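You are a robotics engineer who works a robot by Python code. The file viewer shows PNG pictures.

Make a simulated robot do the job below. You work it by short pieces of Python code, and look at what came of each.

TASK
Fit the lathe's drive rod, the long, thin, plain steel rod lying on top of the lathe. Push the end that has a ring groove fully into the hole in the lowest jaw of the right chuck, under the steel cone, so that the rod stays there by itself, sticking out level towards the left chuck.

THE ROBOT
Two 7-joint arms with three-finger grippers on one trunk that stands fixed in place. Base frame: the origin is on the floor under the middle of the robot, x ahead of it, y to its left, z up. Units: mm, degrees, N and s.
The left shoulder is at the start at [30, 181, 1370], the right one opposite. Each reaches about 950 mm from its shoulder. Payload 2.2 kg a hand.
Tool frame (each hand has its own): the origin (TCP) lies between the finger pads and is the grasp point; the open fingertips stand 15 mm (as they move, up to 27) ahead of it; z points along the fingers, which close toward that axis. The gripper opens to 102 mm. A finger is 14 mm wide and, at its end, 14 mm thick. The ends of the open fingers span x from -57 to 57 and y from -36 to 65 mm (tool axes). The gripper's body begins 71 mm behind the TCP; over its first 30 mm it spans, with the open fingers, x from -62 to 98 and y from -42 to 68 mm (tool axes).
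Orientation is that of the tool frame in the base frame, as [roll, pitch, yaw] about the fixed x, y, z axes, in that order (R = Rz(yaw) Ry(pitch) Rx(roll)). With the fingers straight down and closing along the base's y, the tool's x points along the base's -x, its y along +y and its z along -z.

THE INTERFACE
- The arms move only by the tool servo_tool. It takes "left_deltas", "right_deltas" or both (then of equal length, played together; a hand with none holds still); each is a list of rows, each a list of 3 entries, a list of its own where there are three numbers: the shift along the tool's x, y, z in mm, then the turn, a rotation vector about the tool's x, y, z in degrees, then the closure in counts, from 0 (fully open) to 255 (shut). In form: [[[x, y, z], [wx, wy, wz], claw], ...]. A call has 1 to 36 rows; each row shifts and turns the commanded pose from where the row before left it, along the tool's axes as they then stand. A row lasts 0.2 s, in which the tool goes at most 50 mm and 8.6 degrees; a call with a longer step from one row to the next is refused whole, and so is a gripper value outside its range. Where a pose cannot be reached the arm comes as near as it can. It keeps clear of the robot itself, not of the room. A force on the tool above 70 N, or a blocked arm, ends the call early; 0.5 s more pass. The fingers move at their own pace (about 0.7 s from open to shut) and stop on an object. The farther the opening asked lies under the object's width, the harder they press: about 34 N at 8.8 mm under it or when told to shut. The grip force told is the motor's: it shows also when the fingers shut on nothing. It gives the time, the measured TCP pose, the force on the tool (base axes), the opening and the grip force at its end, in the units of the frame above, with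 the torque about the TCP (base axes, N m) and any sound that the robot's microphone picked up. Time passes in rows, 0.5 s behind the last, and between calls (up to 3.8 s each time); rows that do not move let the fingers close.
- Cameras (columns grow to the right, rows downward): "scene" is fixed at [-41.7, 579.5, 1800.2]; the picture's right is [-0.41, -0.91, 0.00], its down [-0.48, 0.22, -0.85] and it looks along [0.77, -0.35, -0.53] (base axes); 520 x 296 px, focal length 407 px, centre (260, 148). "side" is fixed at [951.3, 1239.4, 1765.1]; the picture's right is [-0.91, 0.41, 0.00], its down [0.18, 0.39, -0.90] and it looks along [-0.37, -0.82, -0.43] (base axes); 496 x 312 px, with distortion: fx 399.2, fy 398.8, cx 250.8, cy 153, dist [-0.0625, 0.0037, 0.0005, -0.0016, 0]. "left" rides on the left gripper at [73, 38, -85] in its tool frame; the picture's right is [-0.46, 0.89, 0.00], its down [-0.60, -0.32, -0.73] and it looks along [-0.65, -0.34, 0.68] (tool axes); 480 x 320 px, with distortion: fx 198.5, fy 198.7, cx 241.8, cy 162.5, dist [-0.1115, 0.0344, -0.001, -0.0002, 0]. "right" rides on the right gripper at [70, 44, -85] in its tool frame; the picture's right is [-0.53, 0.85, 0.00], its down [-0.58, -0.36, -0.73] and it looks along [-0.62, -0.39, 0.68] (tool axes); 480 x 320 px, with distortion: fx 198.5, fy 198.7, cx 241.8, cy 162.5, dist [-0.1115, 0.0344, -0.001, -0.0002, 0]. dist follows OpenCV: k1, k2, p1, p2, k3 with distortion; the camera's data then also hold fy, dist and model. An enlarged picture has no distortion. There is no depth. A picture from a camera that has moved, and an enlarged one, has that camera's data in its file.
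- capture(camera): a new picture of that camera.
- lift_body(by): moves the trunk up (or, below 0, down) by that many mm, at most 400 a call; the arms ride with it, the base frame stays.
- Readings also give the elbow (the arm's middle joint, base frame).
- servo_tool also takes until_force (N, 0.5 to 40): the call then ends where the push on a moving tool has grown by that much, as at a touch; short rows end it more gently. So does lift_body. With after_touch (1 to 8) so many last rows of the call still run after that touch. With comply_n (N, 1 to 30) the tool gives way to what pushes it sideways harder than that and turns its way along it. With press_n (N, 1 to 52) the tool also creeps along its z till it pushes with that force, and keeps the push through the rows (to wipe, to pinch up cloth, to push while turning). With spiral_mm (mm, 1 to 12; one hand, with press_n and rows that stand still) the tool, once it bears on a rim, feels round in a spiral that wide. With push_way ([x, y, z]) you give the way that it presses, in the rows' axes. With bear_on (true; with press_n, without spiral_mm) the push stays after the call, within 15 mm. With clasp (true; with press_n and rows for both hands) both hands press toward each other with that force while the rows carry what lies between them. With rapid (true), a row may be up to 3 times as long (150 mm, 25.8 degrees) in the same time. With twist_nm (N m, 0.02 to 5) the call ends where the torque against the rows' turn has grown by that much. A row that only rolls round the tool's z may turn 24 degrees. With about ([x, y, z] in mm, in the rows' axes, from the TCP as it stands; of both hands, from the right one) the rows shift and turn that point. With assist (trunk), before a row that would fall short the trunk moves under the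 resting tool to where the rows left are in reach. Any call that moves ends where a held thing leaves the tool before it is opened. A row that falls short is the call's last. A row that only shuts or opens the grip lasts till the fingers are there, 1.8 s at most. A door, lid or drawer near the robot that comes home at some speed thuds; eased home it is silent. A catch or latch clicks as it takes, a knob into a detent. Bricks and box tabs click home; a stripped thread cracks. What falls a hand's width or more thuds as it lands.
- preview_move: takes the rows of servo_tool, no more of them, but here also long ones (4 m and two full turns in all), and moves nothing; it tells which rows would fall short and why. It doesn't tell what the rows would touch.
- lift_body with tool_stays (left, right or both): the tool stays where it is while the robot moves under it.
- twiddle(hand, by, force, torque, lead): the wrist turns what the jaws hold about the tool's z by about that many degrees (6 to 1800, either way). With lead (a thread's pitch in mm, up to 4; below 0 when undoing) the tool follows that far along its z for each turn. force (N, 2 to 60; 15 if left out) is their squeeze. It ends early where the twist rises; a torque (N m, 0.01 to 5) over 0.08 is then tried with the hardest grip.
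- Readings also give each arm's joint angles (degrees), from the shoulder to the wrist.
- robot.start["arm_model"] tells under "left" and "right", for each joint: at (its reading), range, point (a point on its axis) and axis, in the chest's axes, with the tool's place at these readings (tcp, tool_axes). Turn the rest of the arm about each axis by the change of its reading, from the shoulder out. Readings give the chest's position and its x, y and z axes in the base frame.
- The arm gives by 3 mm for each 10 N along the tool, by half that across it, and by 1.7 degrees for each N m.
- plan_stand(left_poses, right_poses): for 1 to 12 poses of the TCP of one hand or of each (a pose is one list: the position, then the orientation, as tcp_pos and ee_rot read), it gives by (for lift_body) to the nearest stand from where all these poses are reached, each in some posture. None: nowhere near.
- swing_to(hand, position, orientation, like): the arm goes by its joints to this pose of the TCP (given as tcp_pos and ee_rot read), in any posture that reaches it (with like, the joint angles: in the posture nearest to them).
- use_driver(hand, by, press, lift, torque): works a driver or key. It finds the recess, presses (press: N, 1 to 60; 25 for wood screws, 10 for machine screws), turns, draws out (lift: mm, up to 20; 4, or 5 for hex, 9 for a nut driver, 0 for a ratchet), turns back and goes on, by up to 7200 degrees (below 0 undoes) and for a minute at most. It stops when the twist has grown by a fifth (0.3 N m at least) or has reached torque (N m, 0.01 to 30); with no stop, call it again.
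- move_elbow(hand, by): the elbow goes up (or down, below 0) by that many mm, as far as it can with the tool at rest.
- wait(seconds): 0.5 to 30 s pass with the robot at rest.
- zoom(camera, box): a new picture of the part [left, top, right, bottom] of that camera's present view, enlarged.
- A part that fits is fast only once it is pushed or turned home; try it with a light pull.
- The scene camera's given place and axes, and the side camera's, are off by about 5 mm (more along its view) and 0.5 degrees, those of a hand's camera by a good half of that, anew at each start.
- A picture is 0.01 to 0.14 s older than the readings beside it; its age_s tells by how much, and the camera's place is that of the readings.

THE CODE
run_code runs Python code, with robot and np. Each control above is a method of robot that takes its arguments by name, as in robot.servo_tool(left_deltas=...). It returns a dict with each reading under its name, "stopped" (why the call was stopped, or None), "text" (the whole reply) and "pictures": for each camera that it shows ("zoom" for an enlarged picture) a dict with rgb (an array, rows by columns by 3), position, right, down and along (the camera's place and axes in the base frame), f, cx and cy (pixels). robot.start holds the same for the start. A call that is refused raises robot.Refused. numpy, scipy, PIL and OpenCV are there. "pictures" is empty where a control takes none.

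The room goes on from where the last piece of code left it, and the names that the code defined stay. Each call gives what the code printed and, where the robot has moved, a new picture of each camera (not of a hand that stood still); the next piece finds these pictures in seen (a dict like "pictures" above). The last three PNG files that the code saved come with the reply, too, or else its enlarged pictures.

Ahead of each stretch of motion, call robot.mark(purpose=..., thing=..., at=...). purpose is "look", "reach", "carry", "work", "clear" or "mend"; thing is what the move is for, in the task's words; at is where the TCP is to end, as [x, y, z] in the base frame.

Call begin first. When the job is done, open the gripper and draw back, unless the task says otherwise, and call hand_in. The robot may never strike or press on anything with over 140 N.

Request:
begin()

```text
The code runs in /workdir/runs/start0.
time: 0.0
left_tcp_pos: [411.9, 499.3, 1502.9]
left_ee_rot: [-179.8, -0.1, 180.0]
left_ft_force: [-0.1, -0.7, 0.2]
left_moment: [-0.02, 0.02, -0.02]
left_finger_gap: 100.2
left_gripper_force: 0.0
left_joint angles: [24.3, 11.0, -10.4, 82.3, -18.2, 88.6, -25.2]
left_elbow: [100.1, 338.0, 1708.7]
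right_tcp_pos: [495.6, 14.1, 1471.8]
right_ee_rot: [180.0, -0.1, 180.0]
right_ft_force: [0.0, -0.1, -0.2]
right_moment: [-0.02, 0.0, 0.01]
right_finger_gap: 99.5
right_gripper_force: 0.0
right_joint angles: [-32.7, 33.0, -11.2, 86.0, -16.9, 83.5, 36.2]
right_elbow: [203.1, -184.1, 1706.9]
trunk travel left (down, up): [-454.0, 86.0]
chest position: [3.3, 2.8, 1369.1]
chest axes: [[1.0, 0.0004, -0.0026], [-0.0004, 1.0, -0.0015], [0.0026, 0.0015, 1.0]]
at 0 s; pictures: scene, right, left, side
```

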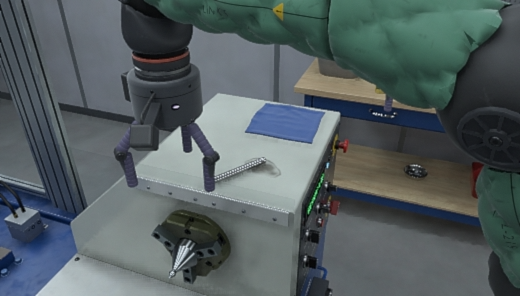

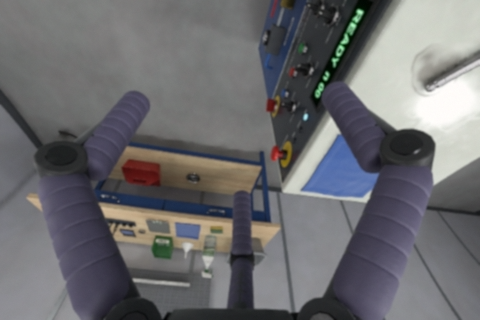

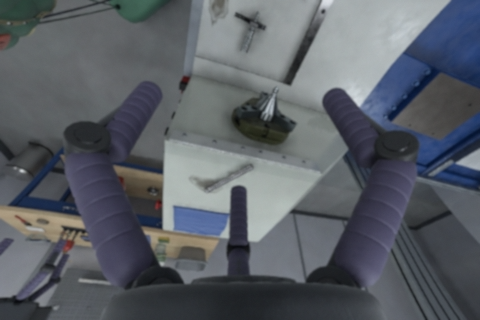

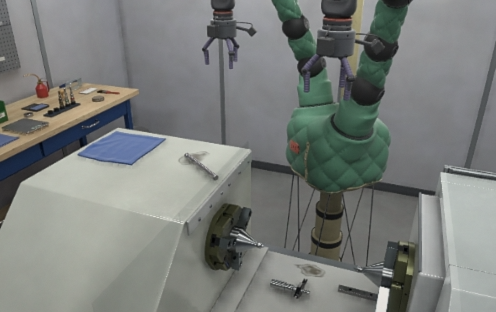

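```python
import cv2, os
from PIL import Image
print(robot.start.keys())
print(robot.start['arm_model'])
def info(p): return {k:(np.round(v,4).tolist() if not isinstance(v,(str,type(None))) else v) for k,v in p.items() if k!='rgb'}
for k,p in robot.start['pictures'].items(): print(k,info(p))
Z={}
def zm(name,cam,box,save=True):
    r=robot.zoom(camera=cam,box=box); p=r['pictures']['zoom']; Z[name]=p
    if save: Image.fromarray(p['rgb']).save(name+'.png')
    print(name,p['rgb'].shape,info(p)); return p
zm('sc_rod','scene',[205,140,285,200])
zm('si_rod','side',[170,140,235,190])
zm('sc_ch','scene',[145,200,240,290])
```

```text
dict_keys(['stopped', 'text', 'time', 'left_tcp_pos', 'left_ee_rot', 'left_ft_force', 'left_moment', 'left_finger_gap', 'left_gripper_force', 'left_joint angles', 'left_elbow', 'right_tcp_pos', 'right_ee_rot', 'right_ft_force', 'right_moment', 'right_finger_gap', 'right_gripper_force', 'right_joint angles', 'right_elbow', 'trunk travel left (down, up)', 'chest position', 'chest axes', 'pictures', 'arm_model'])
{'left': {'at': [24.33, 10.96, -10.45, 82.34, -18.2, 88.57, -25.24], 'range': [[-129.0, 129.0], [-84.0, 118.0], [-26.0, 95.0], [2.0, 147.0], [-164.0, 164.0], [-115.0, 115.0], [-172.0, 172.0]], 'point': [[26.8, 122.0, -155.7], [26.4, 179.2, 1.7], [58.4, 255.7, 169.5], [94.1, 334.9, 339.6], [189.7, 393.1, 373.5], [402.2, 493.4, 368.7], [402.5, 493.5, 298.7]], 'axis': [[-0.0025, 0.3415, 0.9399], [-0.4111, 0.8564, -0.3122], [-0.4111, 0.8564, -0.3122], [-0.4111, 0.8564, -0.3122], [-0.9042, -0.4267, 0.0203], [-0.4268, 0.9044, 0.0001], [-0.0042, -0.0021, 1.0]], 'slides': [False, False, False, False, False, False, False], 'tcp': [403.2, 493.9, 140.2], 'tool_axes': [[-1.0, -0.0004, -0.0042], [-0.0004, 1.0, 0.0021], [0.0042, 0.0021, -1.0]]}, 'right':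 {'at': [-32.66, 32.97, -11.15, 86.0, -16.9, 83.53, 36.22], 'range': [[-129.0, 129.0], [-84.0, 118.0], [-26.0, 95.0], [2.0, 147.0], [-164.0, 164.0], [-115.0, 115.0], [-172.0, 172.0]], 'point': [[26.8, -125.7, -156.1], [26.4, -183.3, 1.1], [111.7, -185.8, 167.7], [199.5, -187.6, 337.4], [297.9, -129.2, 361.6], [486.3, 8.9, 336.2], [486.6, 9.1, 266.2]], 'axis': [[0.0025, 0.3443, -0.9389], [-0.5405, 0.7904, 0.2884], [-0.5405, 0.7904, 0.2884], [-0.5405, 0.7904, 0.2884], [0.8018, 0.5878, -0.1082], [-0.5913, 0.8065, -0.0006], [0.0041, 0.0022, -1.0]], 'slides': [False, False, False, False, False, False, False], 'tcp': [487.3, 9.4, 107.7], 'tool_axes': [[-1.0, -0.0004, -0.0041], [-0.0004, 1.0, 0.0022], [0.0041, 0.0022, -1.0]]}}
scene {'position': [-41.7, 579.5, 1800.2], 'right': [-0.4143, -0.9102, 0.0], 'down': [-0.4838, 0.2202, -0.847], 'along': [0.7709, -0.3509, -0.5316], 'f': 406.6, 'cx': 260.0, 'cy': 148.0, 'age_s': 0.033}
right {'position': [425.1, 56.4, 1558.6], 'right': [0.5338, 0.8457, -0.0029], 'down': [0.5785, -0.3626, 0.7307], 'along': [0.6168, -0.3917, -0.6827], 'f': 198.5, 'cx': 241.8, 'cy': 162.5, 'fy': 198.7, 'dist': [-0.1115, 0.0344, -0.001, -0.0002, 0.0], 'model': 'radial', 'age_s': 0.014}
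left {'position': [336.3, 536.7, 1589.7], 'right': [0.4638, 0.8859, -0.0004], 'down': [0.6046, -0.3162, 0.731], 'along': [0.6476, -0.3394, -0.6823], 'f': 198.5, 'cx': 241.8, 'cy': 162.5, 'fy': 198.7, 'dist': [-0.1115, 0.0344, -0.001, -0.0002, 0.0], 'model': 'radial', 'age_s': 0.021}
side {'position': [951.3, 1239.4, 1765.1], 'right': [-0.9132, 0.4075, 0.0], 'down': [0.1762, 0.3948, -0.9017], 'along': [-0.3674, -0.8235, -0.4323], 'f': 399.2, 'cx': 250.8, 'cy': 153.0, 'fy': 398.8, 'dist': [-0.0625, 0.0037, 0.0005, -0.0016, 0.0], 'model': 'radial', 'age_s': 0.043}
sc_rod (296, 520, 3) {'position': [-41.7, 579.5, 1800.2], 'right': [-0.4143, -0.9102, 0.0], 'down': [-0.4838, 0.2202, -0.847], 'along': [0.7709, -0.3509, -0.5316], 'f': 2006.0, 'cx': 334.0, 'cy': 39.5, 'age_s': 0.033}
si_rod (312, 496, 3) {'position': [951.3, 1239.4, 1765.1], 'right': [-0.9132, 0.4075, 0.0], 'down': [0.1762, 0.3948, -0.9017], 'along': [-0.3674, -0.8235, -0.4323], 'f': 2482.1, 'cx': 548.7, 'cy': 80.8, 'age_s': 0.043}
sc_ch (296, 520, 3) {'position': [-41.7, 579.5, 1800.2], 'right': [-0.4143, -0.9102, 0.0], 'down': [-0.4838, 0.2202, -0.847], 'along': [0.7709, -0.3509, -0.5316], 'f': 1337.3, 'cx': 482.0, 'cy': -171.0, 'age_s': 0.033}
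at 0 s; pictures: sc_rod.png, si_rod.png, sc_ch.png
```

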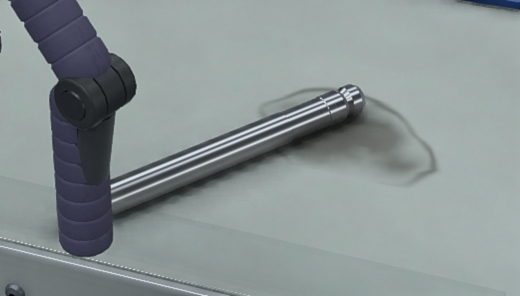

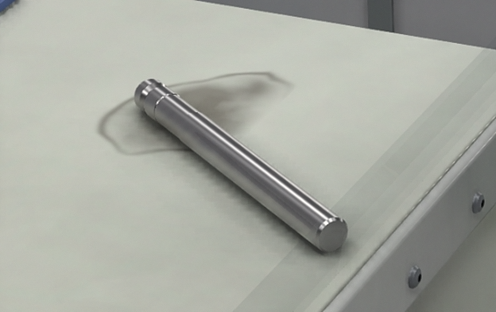

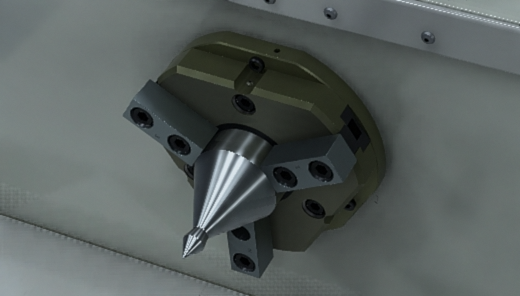

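```python
def up(name,s=2,crop=None,out=None,gain=1.0):
    a=Z[name]['rgb']
    if crop: a=a[crop[1]:crop[3],crop[0]:crop[2]]
    a=cv2.resize(a,None,fx=s,fy=s,interpolation=cv2.INTER_CUBIC)
    if gain!=1: a=(255*(a/255.)**(1/gain)).astype(np.uint8)
    Image.fromarray(a).save((out or name)+'.png')
zm('sc_jaw','scene',[165,255,215,290],False); up('sc_jaw',2,gain=1.4)
zm('si_ch','side',[195,195,280,280],False); up('si_ch',2,gain=1.4)
zm('l_ch','left',[225,75,305,150],False); up('l_ch',2,gain=1.4)
```

```text
sc_jaw (296, 520, 3) {'position': [-41.7, 579.5, 1800.2], 'right': [-0.4143, -0.9102, 0.0], 'down': [-0.4838, 0.2202, -0.847], 'along': [0.7709, -0.3509, -0.5316], 'f': 3438.9, 'cx': 852.0, 'cy': -904.9, 'age_s': 0.033}
si_ch (312, 496, 3) {'position': [951.3, 1239.4, 1765.1], 'right': [-0.9132, 0.4075, 0.0], 'down': [0.1762, 0.3948, -0.9017], 'along': [-0.3674, -0.8235, -0.4323], 'f': 1448.7, 'cx': 296.2, 'cy': -152.8, 'age_s': 0.043}
l_ch (320, 480, 3) {'position': [336.3, 536.7, 1589.7], 'right': [0.4638, 0.8859, -0.0004], 'down': [0.6046, -0.3162, 0.731], 'along': [0.6476, -0.3394, -0.6823], 'f': 818.6, 'cx': 140.7, 'cy': 371.5, 'age_s': 0.021}
at 0 s; pictures: sc_jaw.png, si_ch.png, l_ch.png
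```

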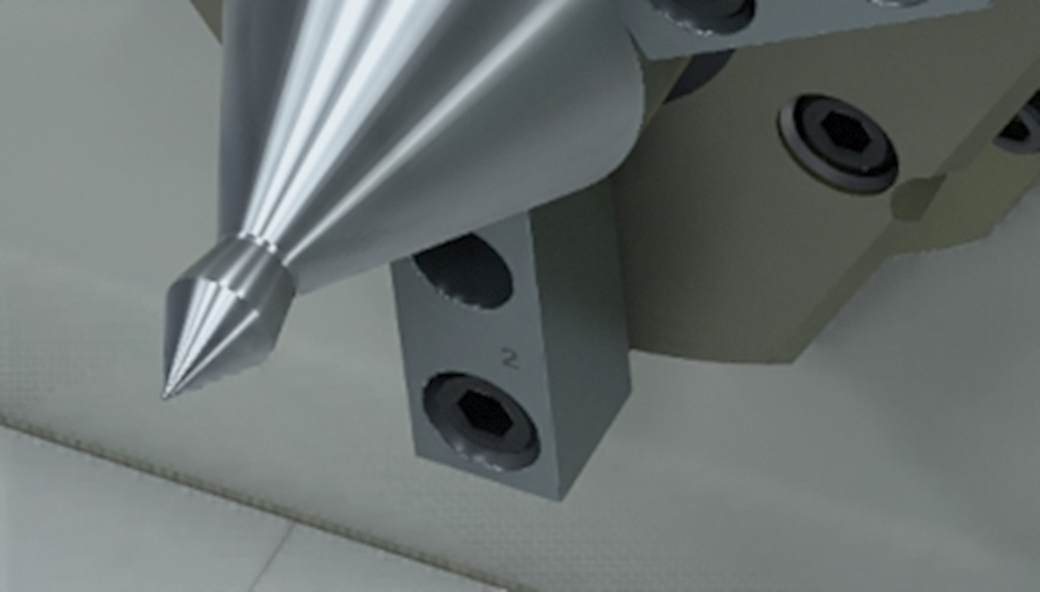

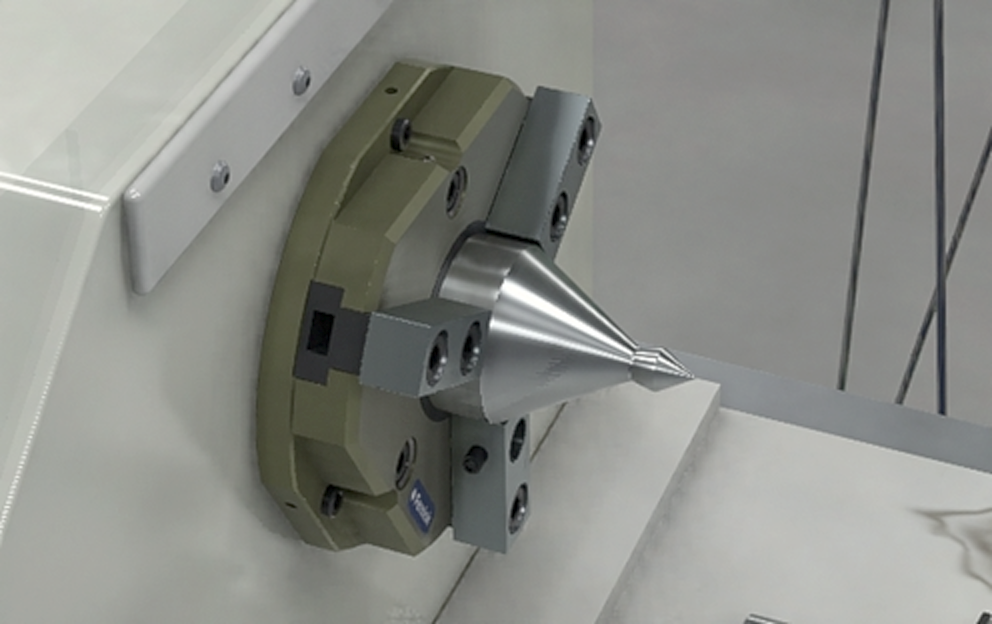

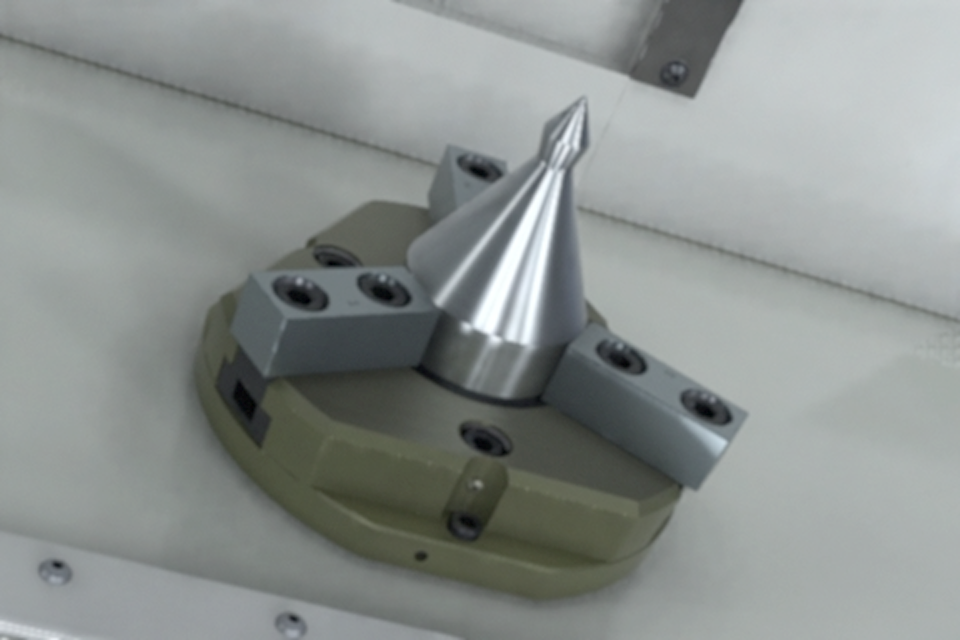

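```python
def ray(p,u,v):
    f=p['f']; fy=p.get('fy',f)
    if 'dist' in p and p['dist'] is not None:
        K=np.array([[f,0,p['cx']],[0,fy,p['cy']],[0,0,1.]])
        x,y=cv2.undistortPointsIter(np.array([[[u,v]]],float),K,np.array(p['dist'],float),None,None,(3,100,1e-9))[0,0]
    else: x,y=(u-p['cx'])/f,(v-p['cy'])/fy
    d=x*np.array(p['right'])+y*np.array(p['down'])+np.array(p['along'])
    return np.array(p['position'],float),d/np.linalg.norm(d)
def proj(p,X):
    X=np.atleast_2d(X)-np.array(p['position'])
    x=X@np.array(p['right']);y=X@np.array(p['down']);z=X@np.array(p['along'])
    x=x/z;y=y/z
    if 'dist' in p and p['dist'] is not None:
        k1,k2,p1,p2,k3=p['dist'];r2=x*x+y*y;g=1+k1*r2+k2*r2*r2+k3*r2**3
        x,y=x*g+2*p1*x*y+p2*(r2+2*x*x),y*g+p1*(r2+2*y*y)+2*p2*x*y
    return np.c_[p['f']*x+p['cx'],p.get('fy',p['f'])*y+p['cy']]
def tri(obs):
    A=np.zeros((3,3));b=np.zeros(3);rs=[]
    for p,u,v in obs:
        if isinstance(p,str):p=Z[p]
        o,d=ray(p,u,v);M=np.eye(3)-np.outer(d,d);A+=M;b+=M@o;rs.append((o,M))
    X=np.linalg.solve(A,b)
    return X.round(1),[round(float(np.linalg.norm(M@(X-o))),1) for o,M in rs]
print('tip',tri([('sc_jaw',165/2,399/2),('si_ch',695/2,377/2),('l_ch',585/2,97/2)]))
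print('low screw',tri([('sc_jaw',481/2,421/2),('si_ch',519/2,507/2),('l_ch',480/2,167/2)]))
print('hole',tri([('sc_jaw',460/2,262/2),('si_ch',517/2,438/2)]))
print('near jaw out',tri([('sc_ch',321,171),('si_ch',587/2,140/2),('l_ch',300/2,293/2)]))
print('far jaw out',tri([('sc_ch',141,117),('si_ch',438/2,358/2),('l_ch',706/2,406/2)]))
print('rod groove end',tri([('sc_rod',357,97),('si_rod',146,91)]))
zm('l_rod','left',[190,150,265,205],False); up('l_rod',2)
zm('r_rod','right',[405,40,480,110],False); up('r_rod',2)
zm('si_bed','side',[200,160,496,312],False); up('si_bed',2)
```

```text
tip (array([ 582.2,  510. , 1101.7]), [6.8, 5.5, 3.0])
low screw (array([ 630.5,  462.5, 1021.7]), [6.9, 5.8, 2.8])
hole (array([ 629.5,  460.8, 1052.7]), [6.2, 6.2])
near jaw out (array([ 581.1,  412.7, 1140.6]), [6.6, 5.5, 2.5])
far jaw out (array([ 679.1,  511.2, 1142.3]), [6.5, 5.5, 2.8])
rod groove end (array([ 698.8,  227.8, 1260.8]), [7.3, 7.3])
l_rod (320, 480, 3) {'position': [336.3, 536.7, 1589.7], 'right': [0.4638, 0.8859, -0.0004], 'down': [0.6046, -0.3162, 0.731], 'along': [0.6476, -0.3394, -0.6823], 'f': 1140.6, 'cx': 323.7, 'cy': 72.3, 'age_s': 0.021}
r_rod (320, 480, 3) {'position': [425.1, 56.4, 1558.6], 'right': [0.5338, 0.8457, -0.0029], 'down': [0.5785, -0.3626, 0.7307], 'along': [0.6168, -0.3917, -0.6827], 'f': 816.8, 'cx': -623.5, 'cy': 551.3, 'age_s': 0.014}
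si_bed (312, 496, 3) {'position': [951.3, 1239.4, 1765.1], 'right': [-0.9132, 0.4075, 0.0], 'down': [0.1762, 0.3948, -0.9017], 'along': [-0.3674, -0.8235, -0.4323], 'f': 646.9, 'cx': 82.9, 'cy': 43.1, 'age_s': 0.043}
at 0 s; pictures: l_rod.png, r_rod.png, si_bed.png
```

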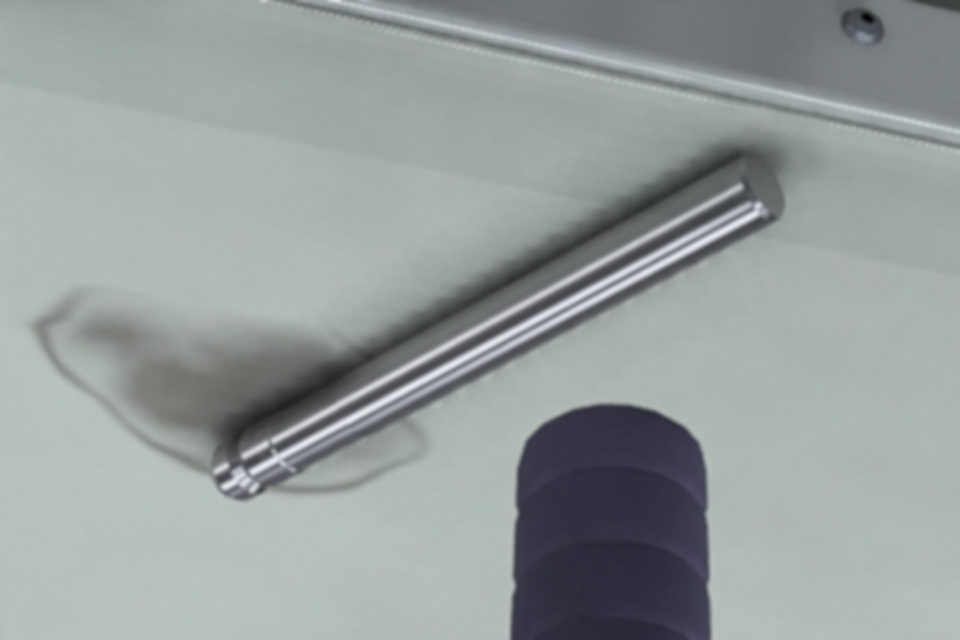

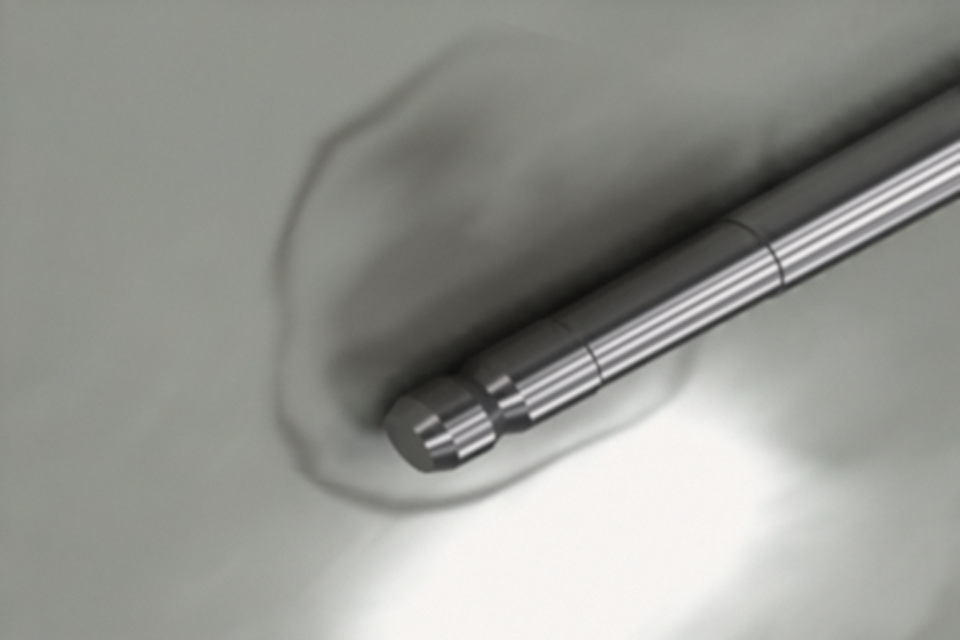

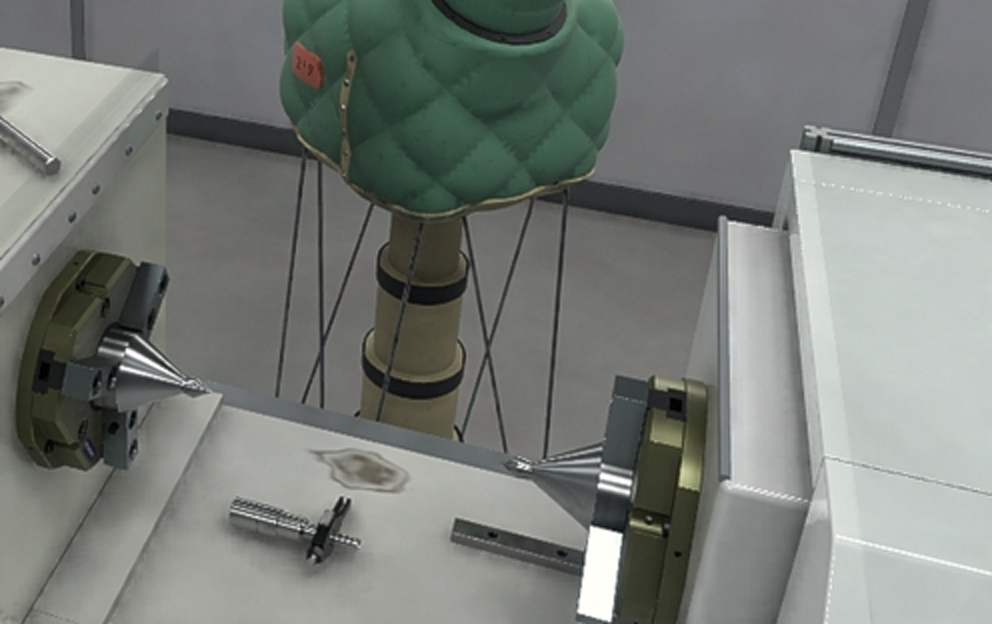

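```python
zm('sc_top','scene',[190,85,350,175],False); up('sc_top',2)
zm('sc_strip','scene',[130,165,305,245],False); up('sc_strip',2)
zm('si_top','side',[60,115,185,190],False); up('si_top',2)
zm('si_strip','side',[170,140,270,240],False); up('si_strip',2)
zm('l_strip','left',[155,110,335,200],False); up('l_strip',2)
zm('l_top','left',[155,180,265,255],False); up('l_top',2)
zm('r_top','right',[255,90,400,210],False); up('r_top',2)
zm('l_bed','left',[175,0,345,110],False); up('l_bed',2)
print(os.getcwd())
```

```text
sc_top (296, 520, 3) {'position': [-41.7, 579.5, 1800.2], 'right': [-0.4143, -0.9102, 0.0], 'down': [-0.4838, 0.2202, -0.847], 'along': [0.7709, -0.3509, -0.5316], 'f': 1321.5, 'cx': 227.5, 'cy': 206.5, 'age_s': 0.033}
sc_strip (296, 520, 3) {'position': [-41.7, 579.5, 1800.2], 'right': [-0.4143, -0.9102, 0.0], 'down': [-0.4838, 0.2202, -0.847], 'along': [0.7709, -0.3509, -0.5316], 'f': 1208.3, 'cx': 386.3, 'cy': -21.4, 'age_s': 0.033}
si_top (312, 496, 3) {'position': [951.3, 1239.4, 1765.1], 'right': [-0.9132, 0.4075, 0.0], 'down': [0.1762, 0.3948, -0.9017], 'along': [-0.3674, -0.8235, -0.4323], 'f': 1553.7, 'cx': 752.1, 'cy': 157.8, 'age_s': 0.043}
si_strip (312, 496, 3) {'position': [951.3, 1239.4, 1765.1], 'right': [-0.9132, 0.4075, 0.0], 'down': [0.1762, 0.3948, -0.9017], 'along': [-0.3674, -0.8235, -0.4323], 'f': 1237.9, 'cx': 343.8, 'cy': 40.3, 'age_s': 0.043}
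l_strip (320, 480, 3) {'position': [336.3, 536.7, 1589.7], 'right': [0.4638, 0.8859, -0.0004], 'down': [0.6046, -0.3162, 0.731], 'along': [0.6476, -0.3394, -0.6823], 'f': 513.9, 'cx': 230.9, 'cy': 179.9, 'age_s': 0.021}
l_top (320, 480, 3) {'position': [336.3, 536.7, 1589.7], 'right': [0.4638, 0.8859, -0.0004], 'down': [0.6046, -0.3162, 0.731], 'along': [0.6476, -0.3394, -0.6823], 'f': 802.0, 'cx': 374.9, 'cy': -70.9, 'age_s': 0.021}
r_top (320, 480, 3) {'position': [425.1, 56.4, 1558.6], 'right': [0.5338, 0.8457, -0.0029], 'down': [0.5785, -0.3626, 0.7307], 'along': [0.6168, -0.3917, -0.6827], 'f': 492.4, 'cx': 12.1, 'cy': 193.0, 'age_s': 0.014}
l_bed (320, 480, 3) {'position': [336.3, 536.7, 1589.7], 'right': [0.4638, 0.8859, -0.0004], 'down': [0.6046, -0.3162, 0.731], 'along': [0.6476, -0.3394, -0.6823], 'f': 514.9, 'cx': 187.6, 'cy': 456.9, 'age_s': 0.021}
/workdir/runs/start0
at 0 s; pictures: l_top.png, r_top.png, l_bed.png
```

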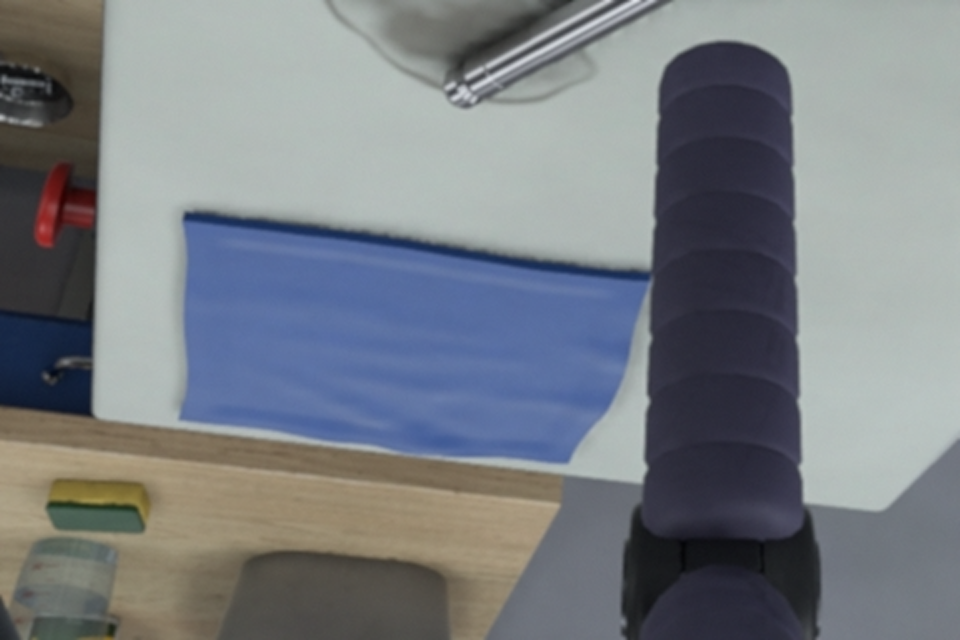

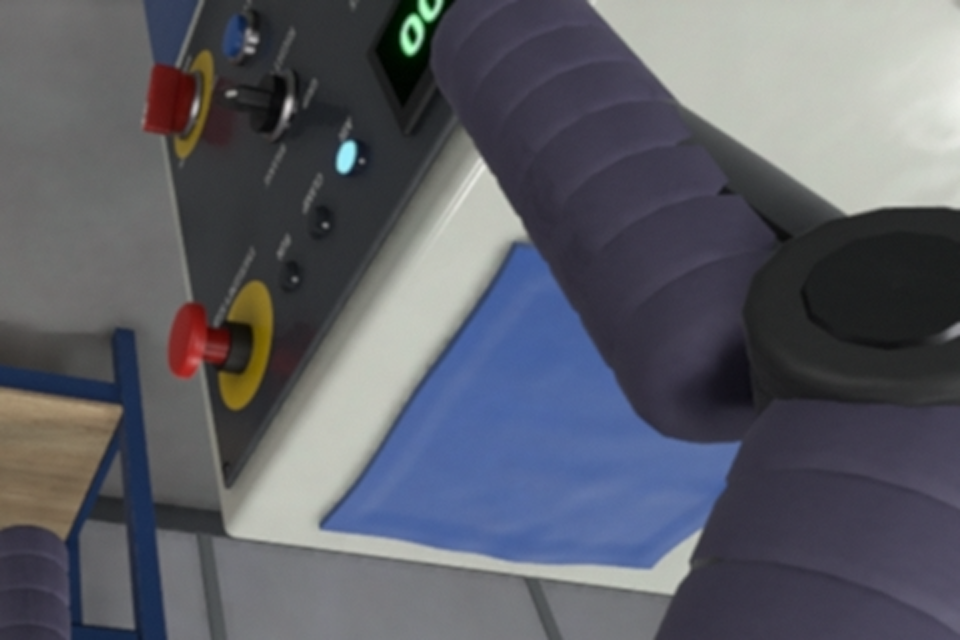

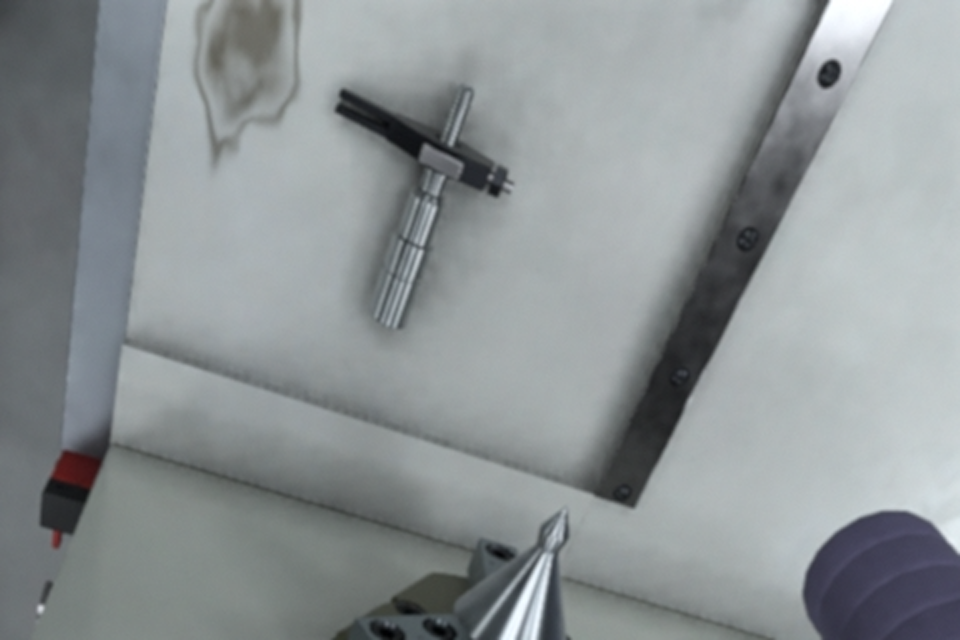

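View /workdir/runs/start0/sc_top.png

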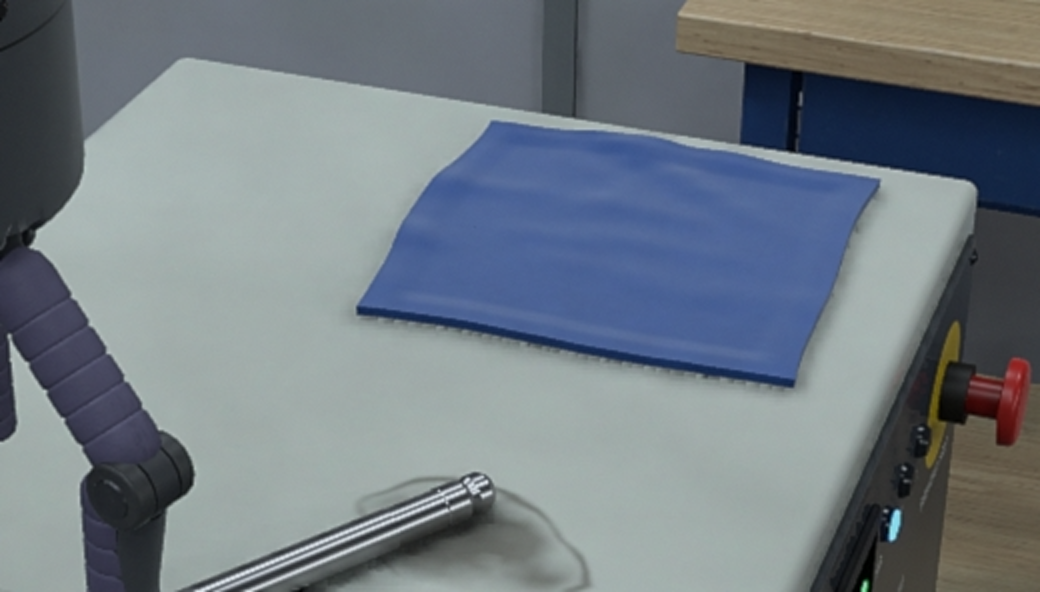

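View /workdir/runs/start0/sc_strip.png

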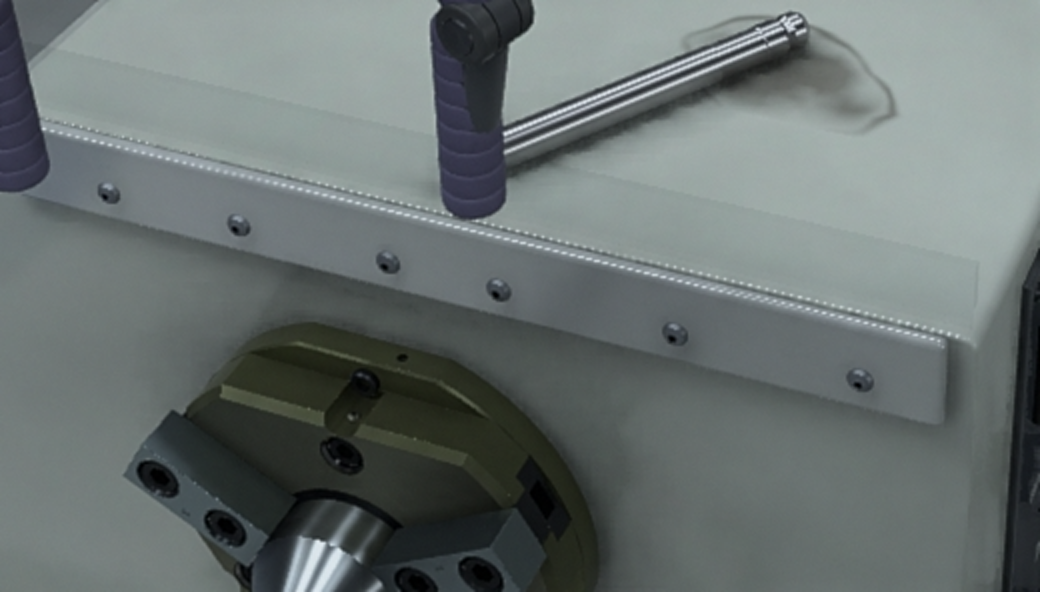

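View /workdir/runs/start0/si_top.png

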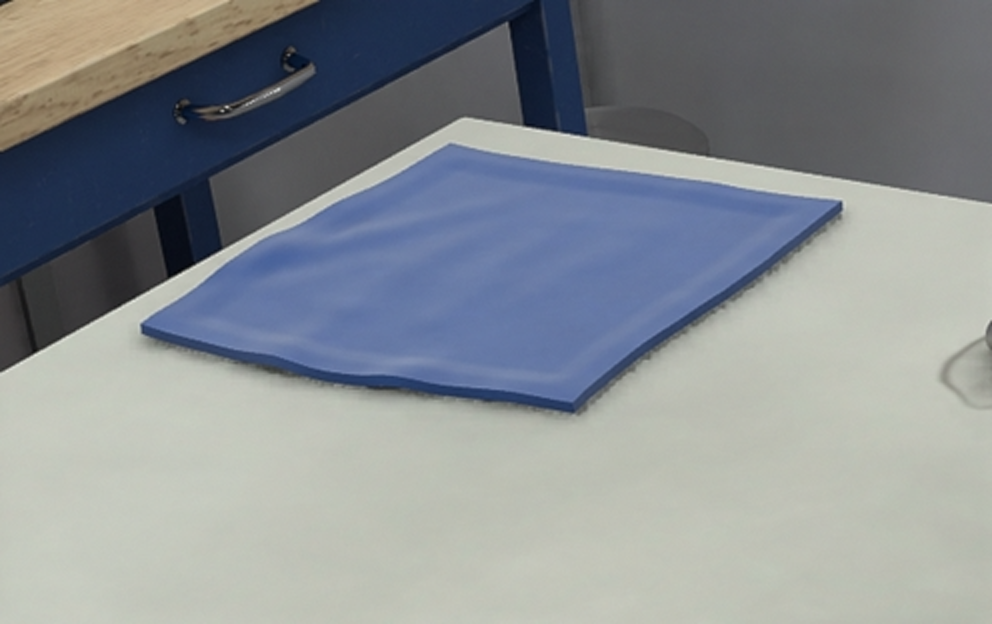

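View /workdir/runs/start0/si_strip.png

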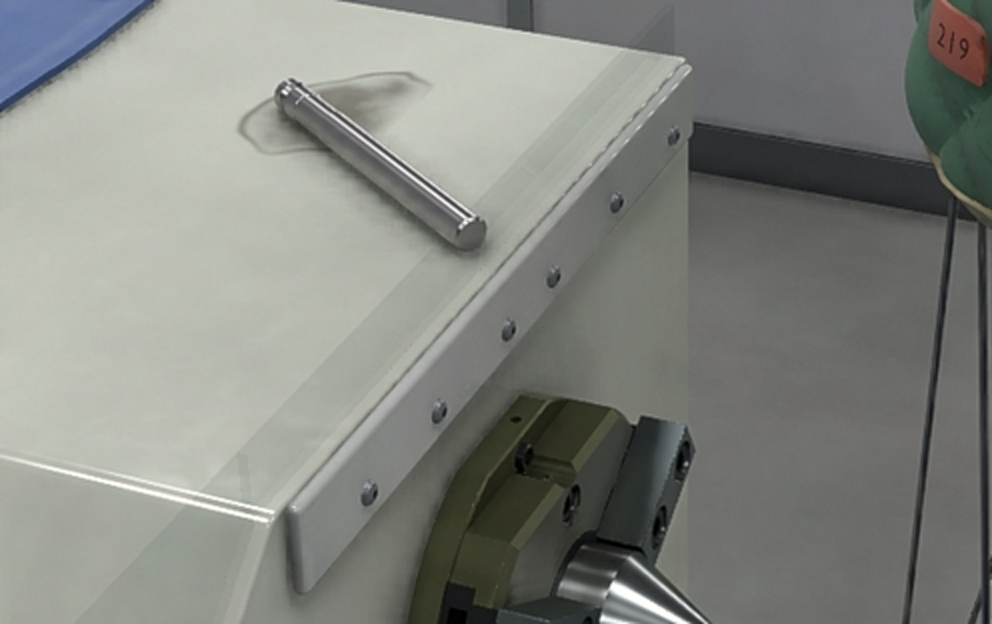

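View /workdir/runs/start0/l_strip.png

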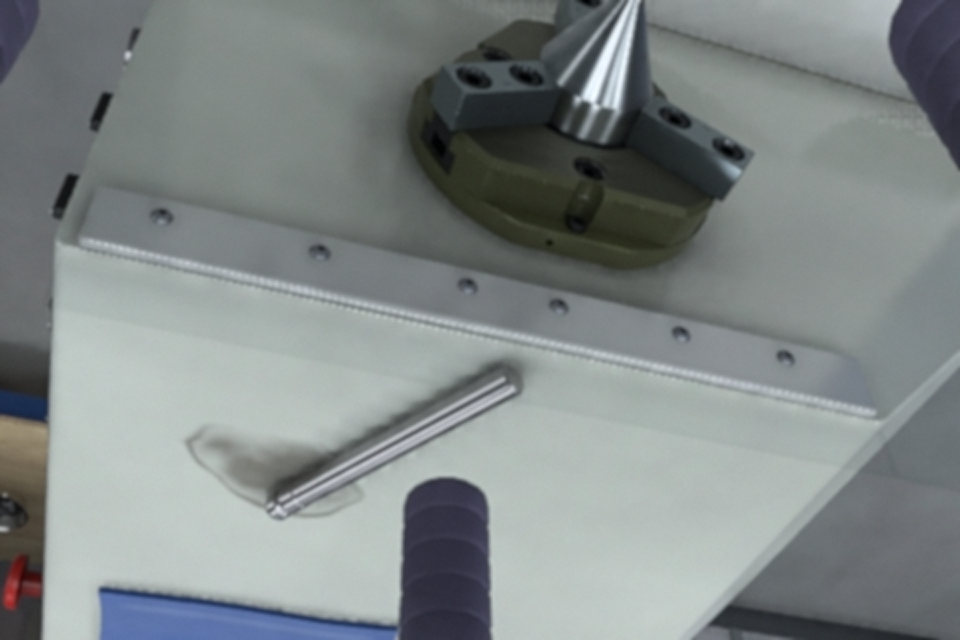

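```python
from scipy.optimize import least_squares
from scipy.spatial.transform import Rotation as Rot
CAM={n:{'sc':'scene','si':'side','l':'left','r':'right'}[n.split('_')[0]] for n in Z}
def camof(n): return {'sc':'scene','si':'side','l':'left','r':'right'}[n.split('_')[0]]
def h(n,u,v,s=2): return (n,u/s,v/s)
OBS={
'tip':[h('sc_jaw',165,399),h('si_ch',695,377),h('l_ch',585,97)],
'lowscrew':[h('sc_jaw',481,421),h('si_ch',519,507),h('l_ch',480,167)],
'hole':[h('sc_jaw',459,262),h('si_ch',517,438)],
'nj_out':[('sc_ch',321,171),h('si_ch',587,140),h('l_ch',300,293)],
'nj_in':[('sc_ch',284.5,177),h('si_ch',560,215),h('l_ch',384,289)],
'fj_out':[('sc_ch',141,117),h('si_ch',438,358),h('l_ch',706,406)],
'fj_in':[('sc_ch',178.5,144.5),h('si_ch',472,346),h('l_ch',621,356)],
'pin':[h('sc_strip',402,357),h('si_ch',391,91),h('l_ch',421,556)],
's1':[h('sc_strip',859,381),h('si_strip',674,135),h('l_strip',162,215)],
's2':[h('sc_strip',674,335),h('si_strip',617,203),h('l_strip',320,251)],
's3':[h('sc_strip',498,291),h('si_strip',554,277),h('l_strip',468,285)],
's4':[h('sc_strip',387,263),h('si_strip',509,330),h('l_strip',559,305)],
's5':[h('sc_strip',238,226),h('si_strip',440,411),h('l_strip',682,333)],
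's6':[h('sc_strip',108,194),h('si_strip',370,493),h('l_strip',786,357)],
'c1':[h('sc_top',795,379),h('si_top',842,201),h('l_top',185,219),h('r_top',516,243)],
'c2':[h('sc_top',880,180),h('si_top',449,144),h('l_top',180,420),h('r_top',325,529)],
'c3':[h('sc_top',492,121),h('si_top',141,324),h('l_top',568,463),h('r_top',650,568)],
'c4':[h('sc_top',357,306),h('si_top',574,403),h('l_top',648,279)],
'rodplain':[('si_rod',333,236),h('l_rod',764,186)],
'stain':[('sc_rod',437,171),('si_rod',291,84),h('l_rod',33,327)],
}
CORR={c:np.zeros(6) for c in ['scene','side','left','right']}
def cor(p,c):
    q=dict(p); Rm=np.array([p['right'],p['down'],p['along']],float).T
    q['position']=np.array(p['position'])+Rm@c[:3]
    R2=Rm@Rot.from_rotvec(np.radians(c[3:6])).as_matrix()
    q['right'],q['down'],q['along']=R2.T
    return q
def C(n): return cor(Z[n],CORR[camof(n)])
def ba(OBS):
    names=list(OBS); cams=list(CORR)
    x0=np.r_[np.zeros(24),np.concatenate([tri(OBS[n])[0] for n in names])]
    def res(x):
        cc={c:x[6*i:6*i+6] for i,c in enumerate(cams)};P={n:x[24+3*i:27+3*i] for i,n in enumerate(names)}
        r=[]
        for c in cams:
            s=np.array([3,3,6,.3,.3,.3]) if c in('scene','side') else np.array([1.8,1.8,2.5,.18,.18,.18])
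            r+=list(cc[c]/s)
        for n in names:
            for im,u,v in OBS[n]:
                r+=list((proj(cor(Z[im],cc[camof(im)]),P[n])[0]-[u,v])/0.7)
        zs=np.array([P['s%d'%i][2] for i in range(1,7)]); r+=list((zs-zs.mean())/0.2)
        zs=np.array([P['c%d'%i][2] for i in range(1,5)]); r+=list((zs-zs.mean())/0.7)
        return np.array(r)
    s=least_squares(res,x0,loss='soft_l1',f_scale=2)
    x=s.x
    for i,c in enumerate(cams): CORR[c]=x[6*i:6*i+6]; print(c,CORR[c].round(2))
    P={n:x[24+3*i:27+3*i] for i,n in enumerate(names)}
    for n in names: print(n,P[n].round(1),[ (proj(C(im),P[n])[0]-[u,v]).round(1).tolist() for im,u,v in OBS[n]])
    return P
P=ba(OBS)
def T(obs): return tri([(C(n),u,v) for n,u,v in obs])
print('pane corner',T([h('sc_strip',978,262),h('si_strip',675,4)]))
print('left tip', ray(C('si_bed'),505/2,464/2))
def enh(name,s=2,out=None):
    a=cv2.resize(Z[name]['rgb'],None,fx=s,fy=s,interpolation=cv2.INTER_CUBIC)
    l=cv2.cvtColor(a,cv2.COLOR_RGB2LAB); l[...,0]=cv2.createCLAHE(4,(4,4)).apply(l[...,0])
    Image.fromarray(cv2.cvtColor(l,cv2.COLOR_LAB2RGB)).save((out or name)+'.png')
zm('si_all','side',[60,110,380,312],False); enh('si_all')
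zm('sc_all','scene',[20,110,350,296],False); enh('sc_all')
zm('l_all','left',[140,0,480,230],False); enh('l_all')
```

```text
scene [-1.68 -1.54 -2.68  0.53 -0.06  0.04]
side [ 4.11 -0.46 -1.49 -0.05  0.06 -0.09]
left [-0.84 -0.23  0.86  0.07  0.14  0.31]
right [ 0.35  0.44  1.93  0.18 -0.18  0.1 ]
tip [ 581.7  513.2 1107.8] [[0.0, -0.4], [-0.1, 0.3], [-0.2, -1.1]]
lowscrew [ 629.9  466.  1029. ] [[-0.2, 0.3], [-0.2, -0.3], [-0.4, 0.5]]
hole [ 630.2  465.9 1061.1] [[0.0, -0.0], [0.0, 0.0]]
nj_out [ 580.2  416.5 1147. ] [[-0.1, 0.2], [0.1, 0.0], [-0.1, 0.2]]
nj_in [ 599.8  436.5 1131.7] [[0.2, -0.1], [0.3, 0.2], [0.1, 0.2]]
fj_out [ 678.   514.1 1148.3] [[0.1, 0.7], [-0.0, -0.2], [0.3, 0.5]]
fj_in [ 658.1  494.6 1132.6] [[0.2, 0.3], [0.2, 0.0], [0.2, 0.4]]
pin [ 657.8  419.1 1191. ] [[0.1, 0.1], [0.1, 0.1], [0.1, 0.2]]
s1 [ 528.2  289.4 1235.8] [[0.6, 0.0], [0.3, 1.4], [0.3, 0.3]]
s2 [ 577.8  338.8 1235.8] [[0.4, -0.2], [0.3, 0.5], [0.3, 0.2]]
s3 [ 627.4  388.2 1235.8] [[0.2, -0.3], [0.2, 0.3], [0.1, -0.0]]
s4 [ 659.7  420.5 1235.8] [[0.3, -0.0], [0.2, 0.1], [0.3, 0.3]]
s5 [ 705.   465.7 1235.8] [[-0.1, -0.2], [0.1, 0.0], [-0.2, 0.1]]
s6 [ 746.   506.6 1235.7] [[-0.1, -0.4], [0.2, -0.2], [0.0, -0.1]]
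c1 [ 722.5   86.1 1264.6] [[0.3, 0.0], [0.4, 0.9], [-0.6, 0.3], [0.7, 0.7]]
c2 [ 859.4  -39.4 1265.3] [[-0.1, -1.0], [0.2, 0.2], [0.5, -0.1], [-0.6, -0.5]]
c3 [ 985.7   95.5 1266. ] [[0.3, -0.0], [-0.2, -0.0], [0.4, -0.5], [-0.2, -0.4]]
c4 [ 849.4  221.3 1264.4] [[0.5, 0.1], [0.2, -0.3], [0.9, 0.4]]
rodplain [ 664.6  392.8 1266.9] [[0.1, 0.1], [-0.1, 0.2]]
stain [ 628.5  227.  1265.7] [[-3.6, 0.5], [-3.6, -18.2], [-1.2, -3.9]]
pane corner (array([ 512.5,  254. , 1288. ]), [0.2, 0.2])
left tip (array([ 948.01673583, 1242.12464994, 1766.15825586]), array([-0.51801754, -0.55862056, -0.64776608]))
si_all (312, 496, 3) {'position': [951.3, 1239.4, 1765.1], 'right': [-0.9132, 0.4075, 0.0], 'down': [0.1762, 0.3948, -0.9017], 'along': [-0.3674, -0.8235, -0.4323], 'f': 602.5, 'cx': 295.7, 'cy': 65.9, 'age_s': 0.043}
sc_all (296, 520, 3) {'position': [-41.7, 579.5, 1800.2], 'right': [-0.4143, -0.9102, 0.0], 'down': [-0.4838, 0.2202, -0.847], 'along': [0.7709, -0.3509, -0.5316], 'f': 640.7, 'cx': 378.2, 'cy': 62.8, 'age_s': 0.033}
l_all (320, 480, 3) {'position': [336.3, 536.7, 1589.7], 'right': [0.4638, 0.8859, -0.0004], 'down': [0.6046, -0.3162, 0.731], 'along': [0.6476, -0.3394, -0.6823], 'f': 253.6, 'cx': 143.3, 'cy': 224.8, 'age_s': 0.021}
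at 0 s; pictures: si_all.png, sc_all.png, l_all.png
```

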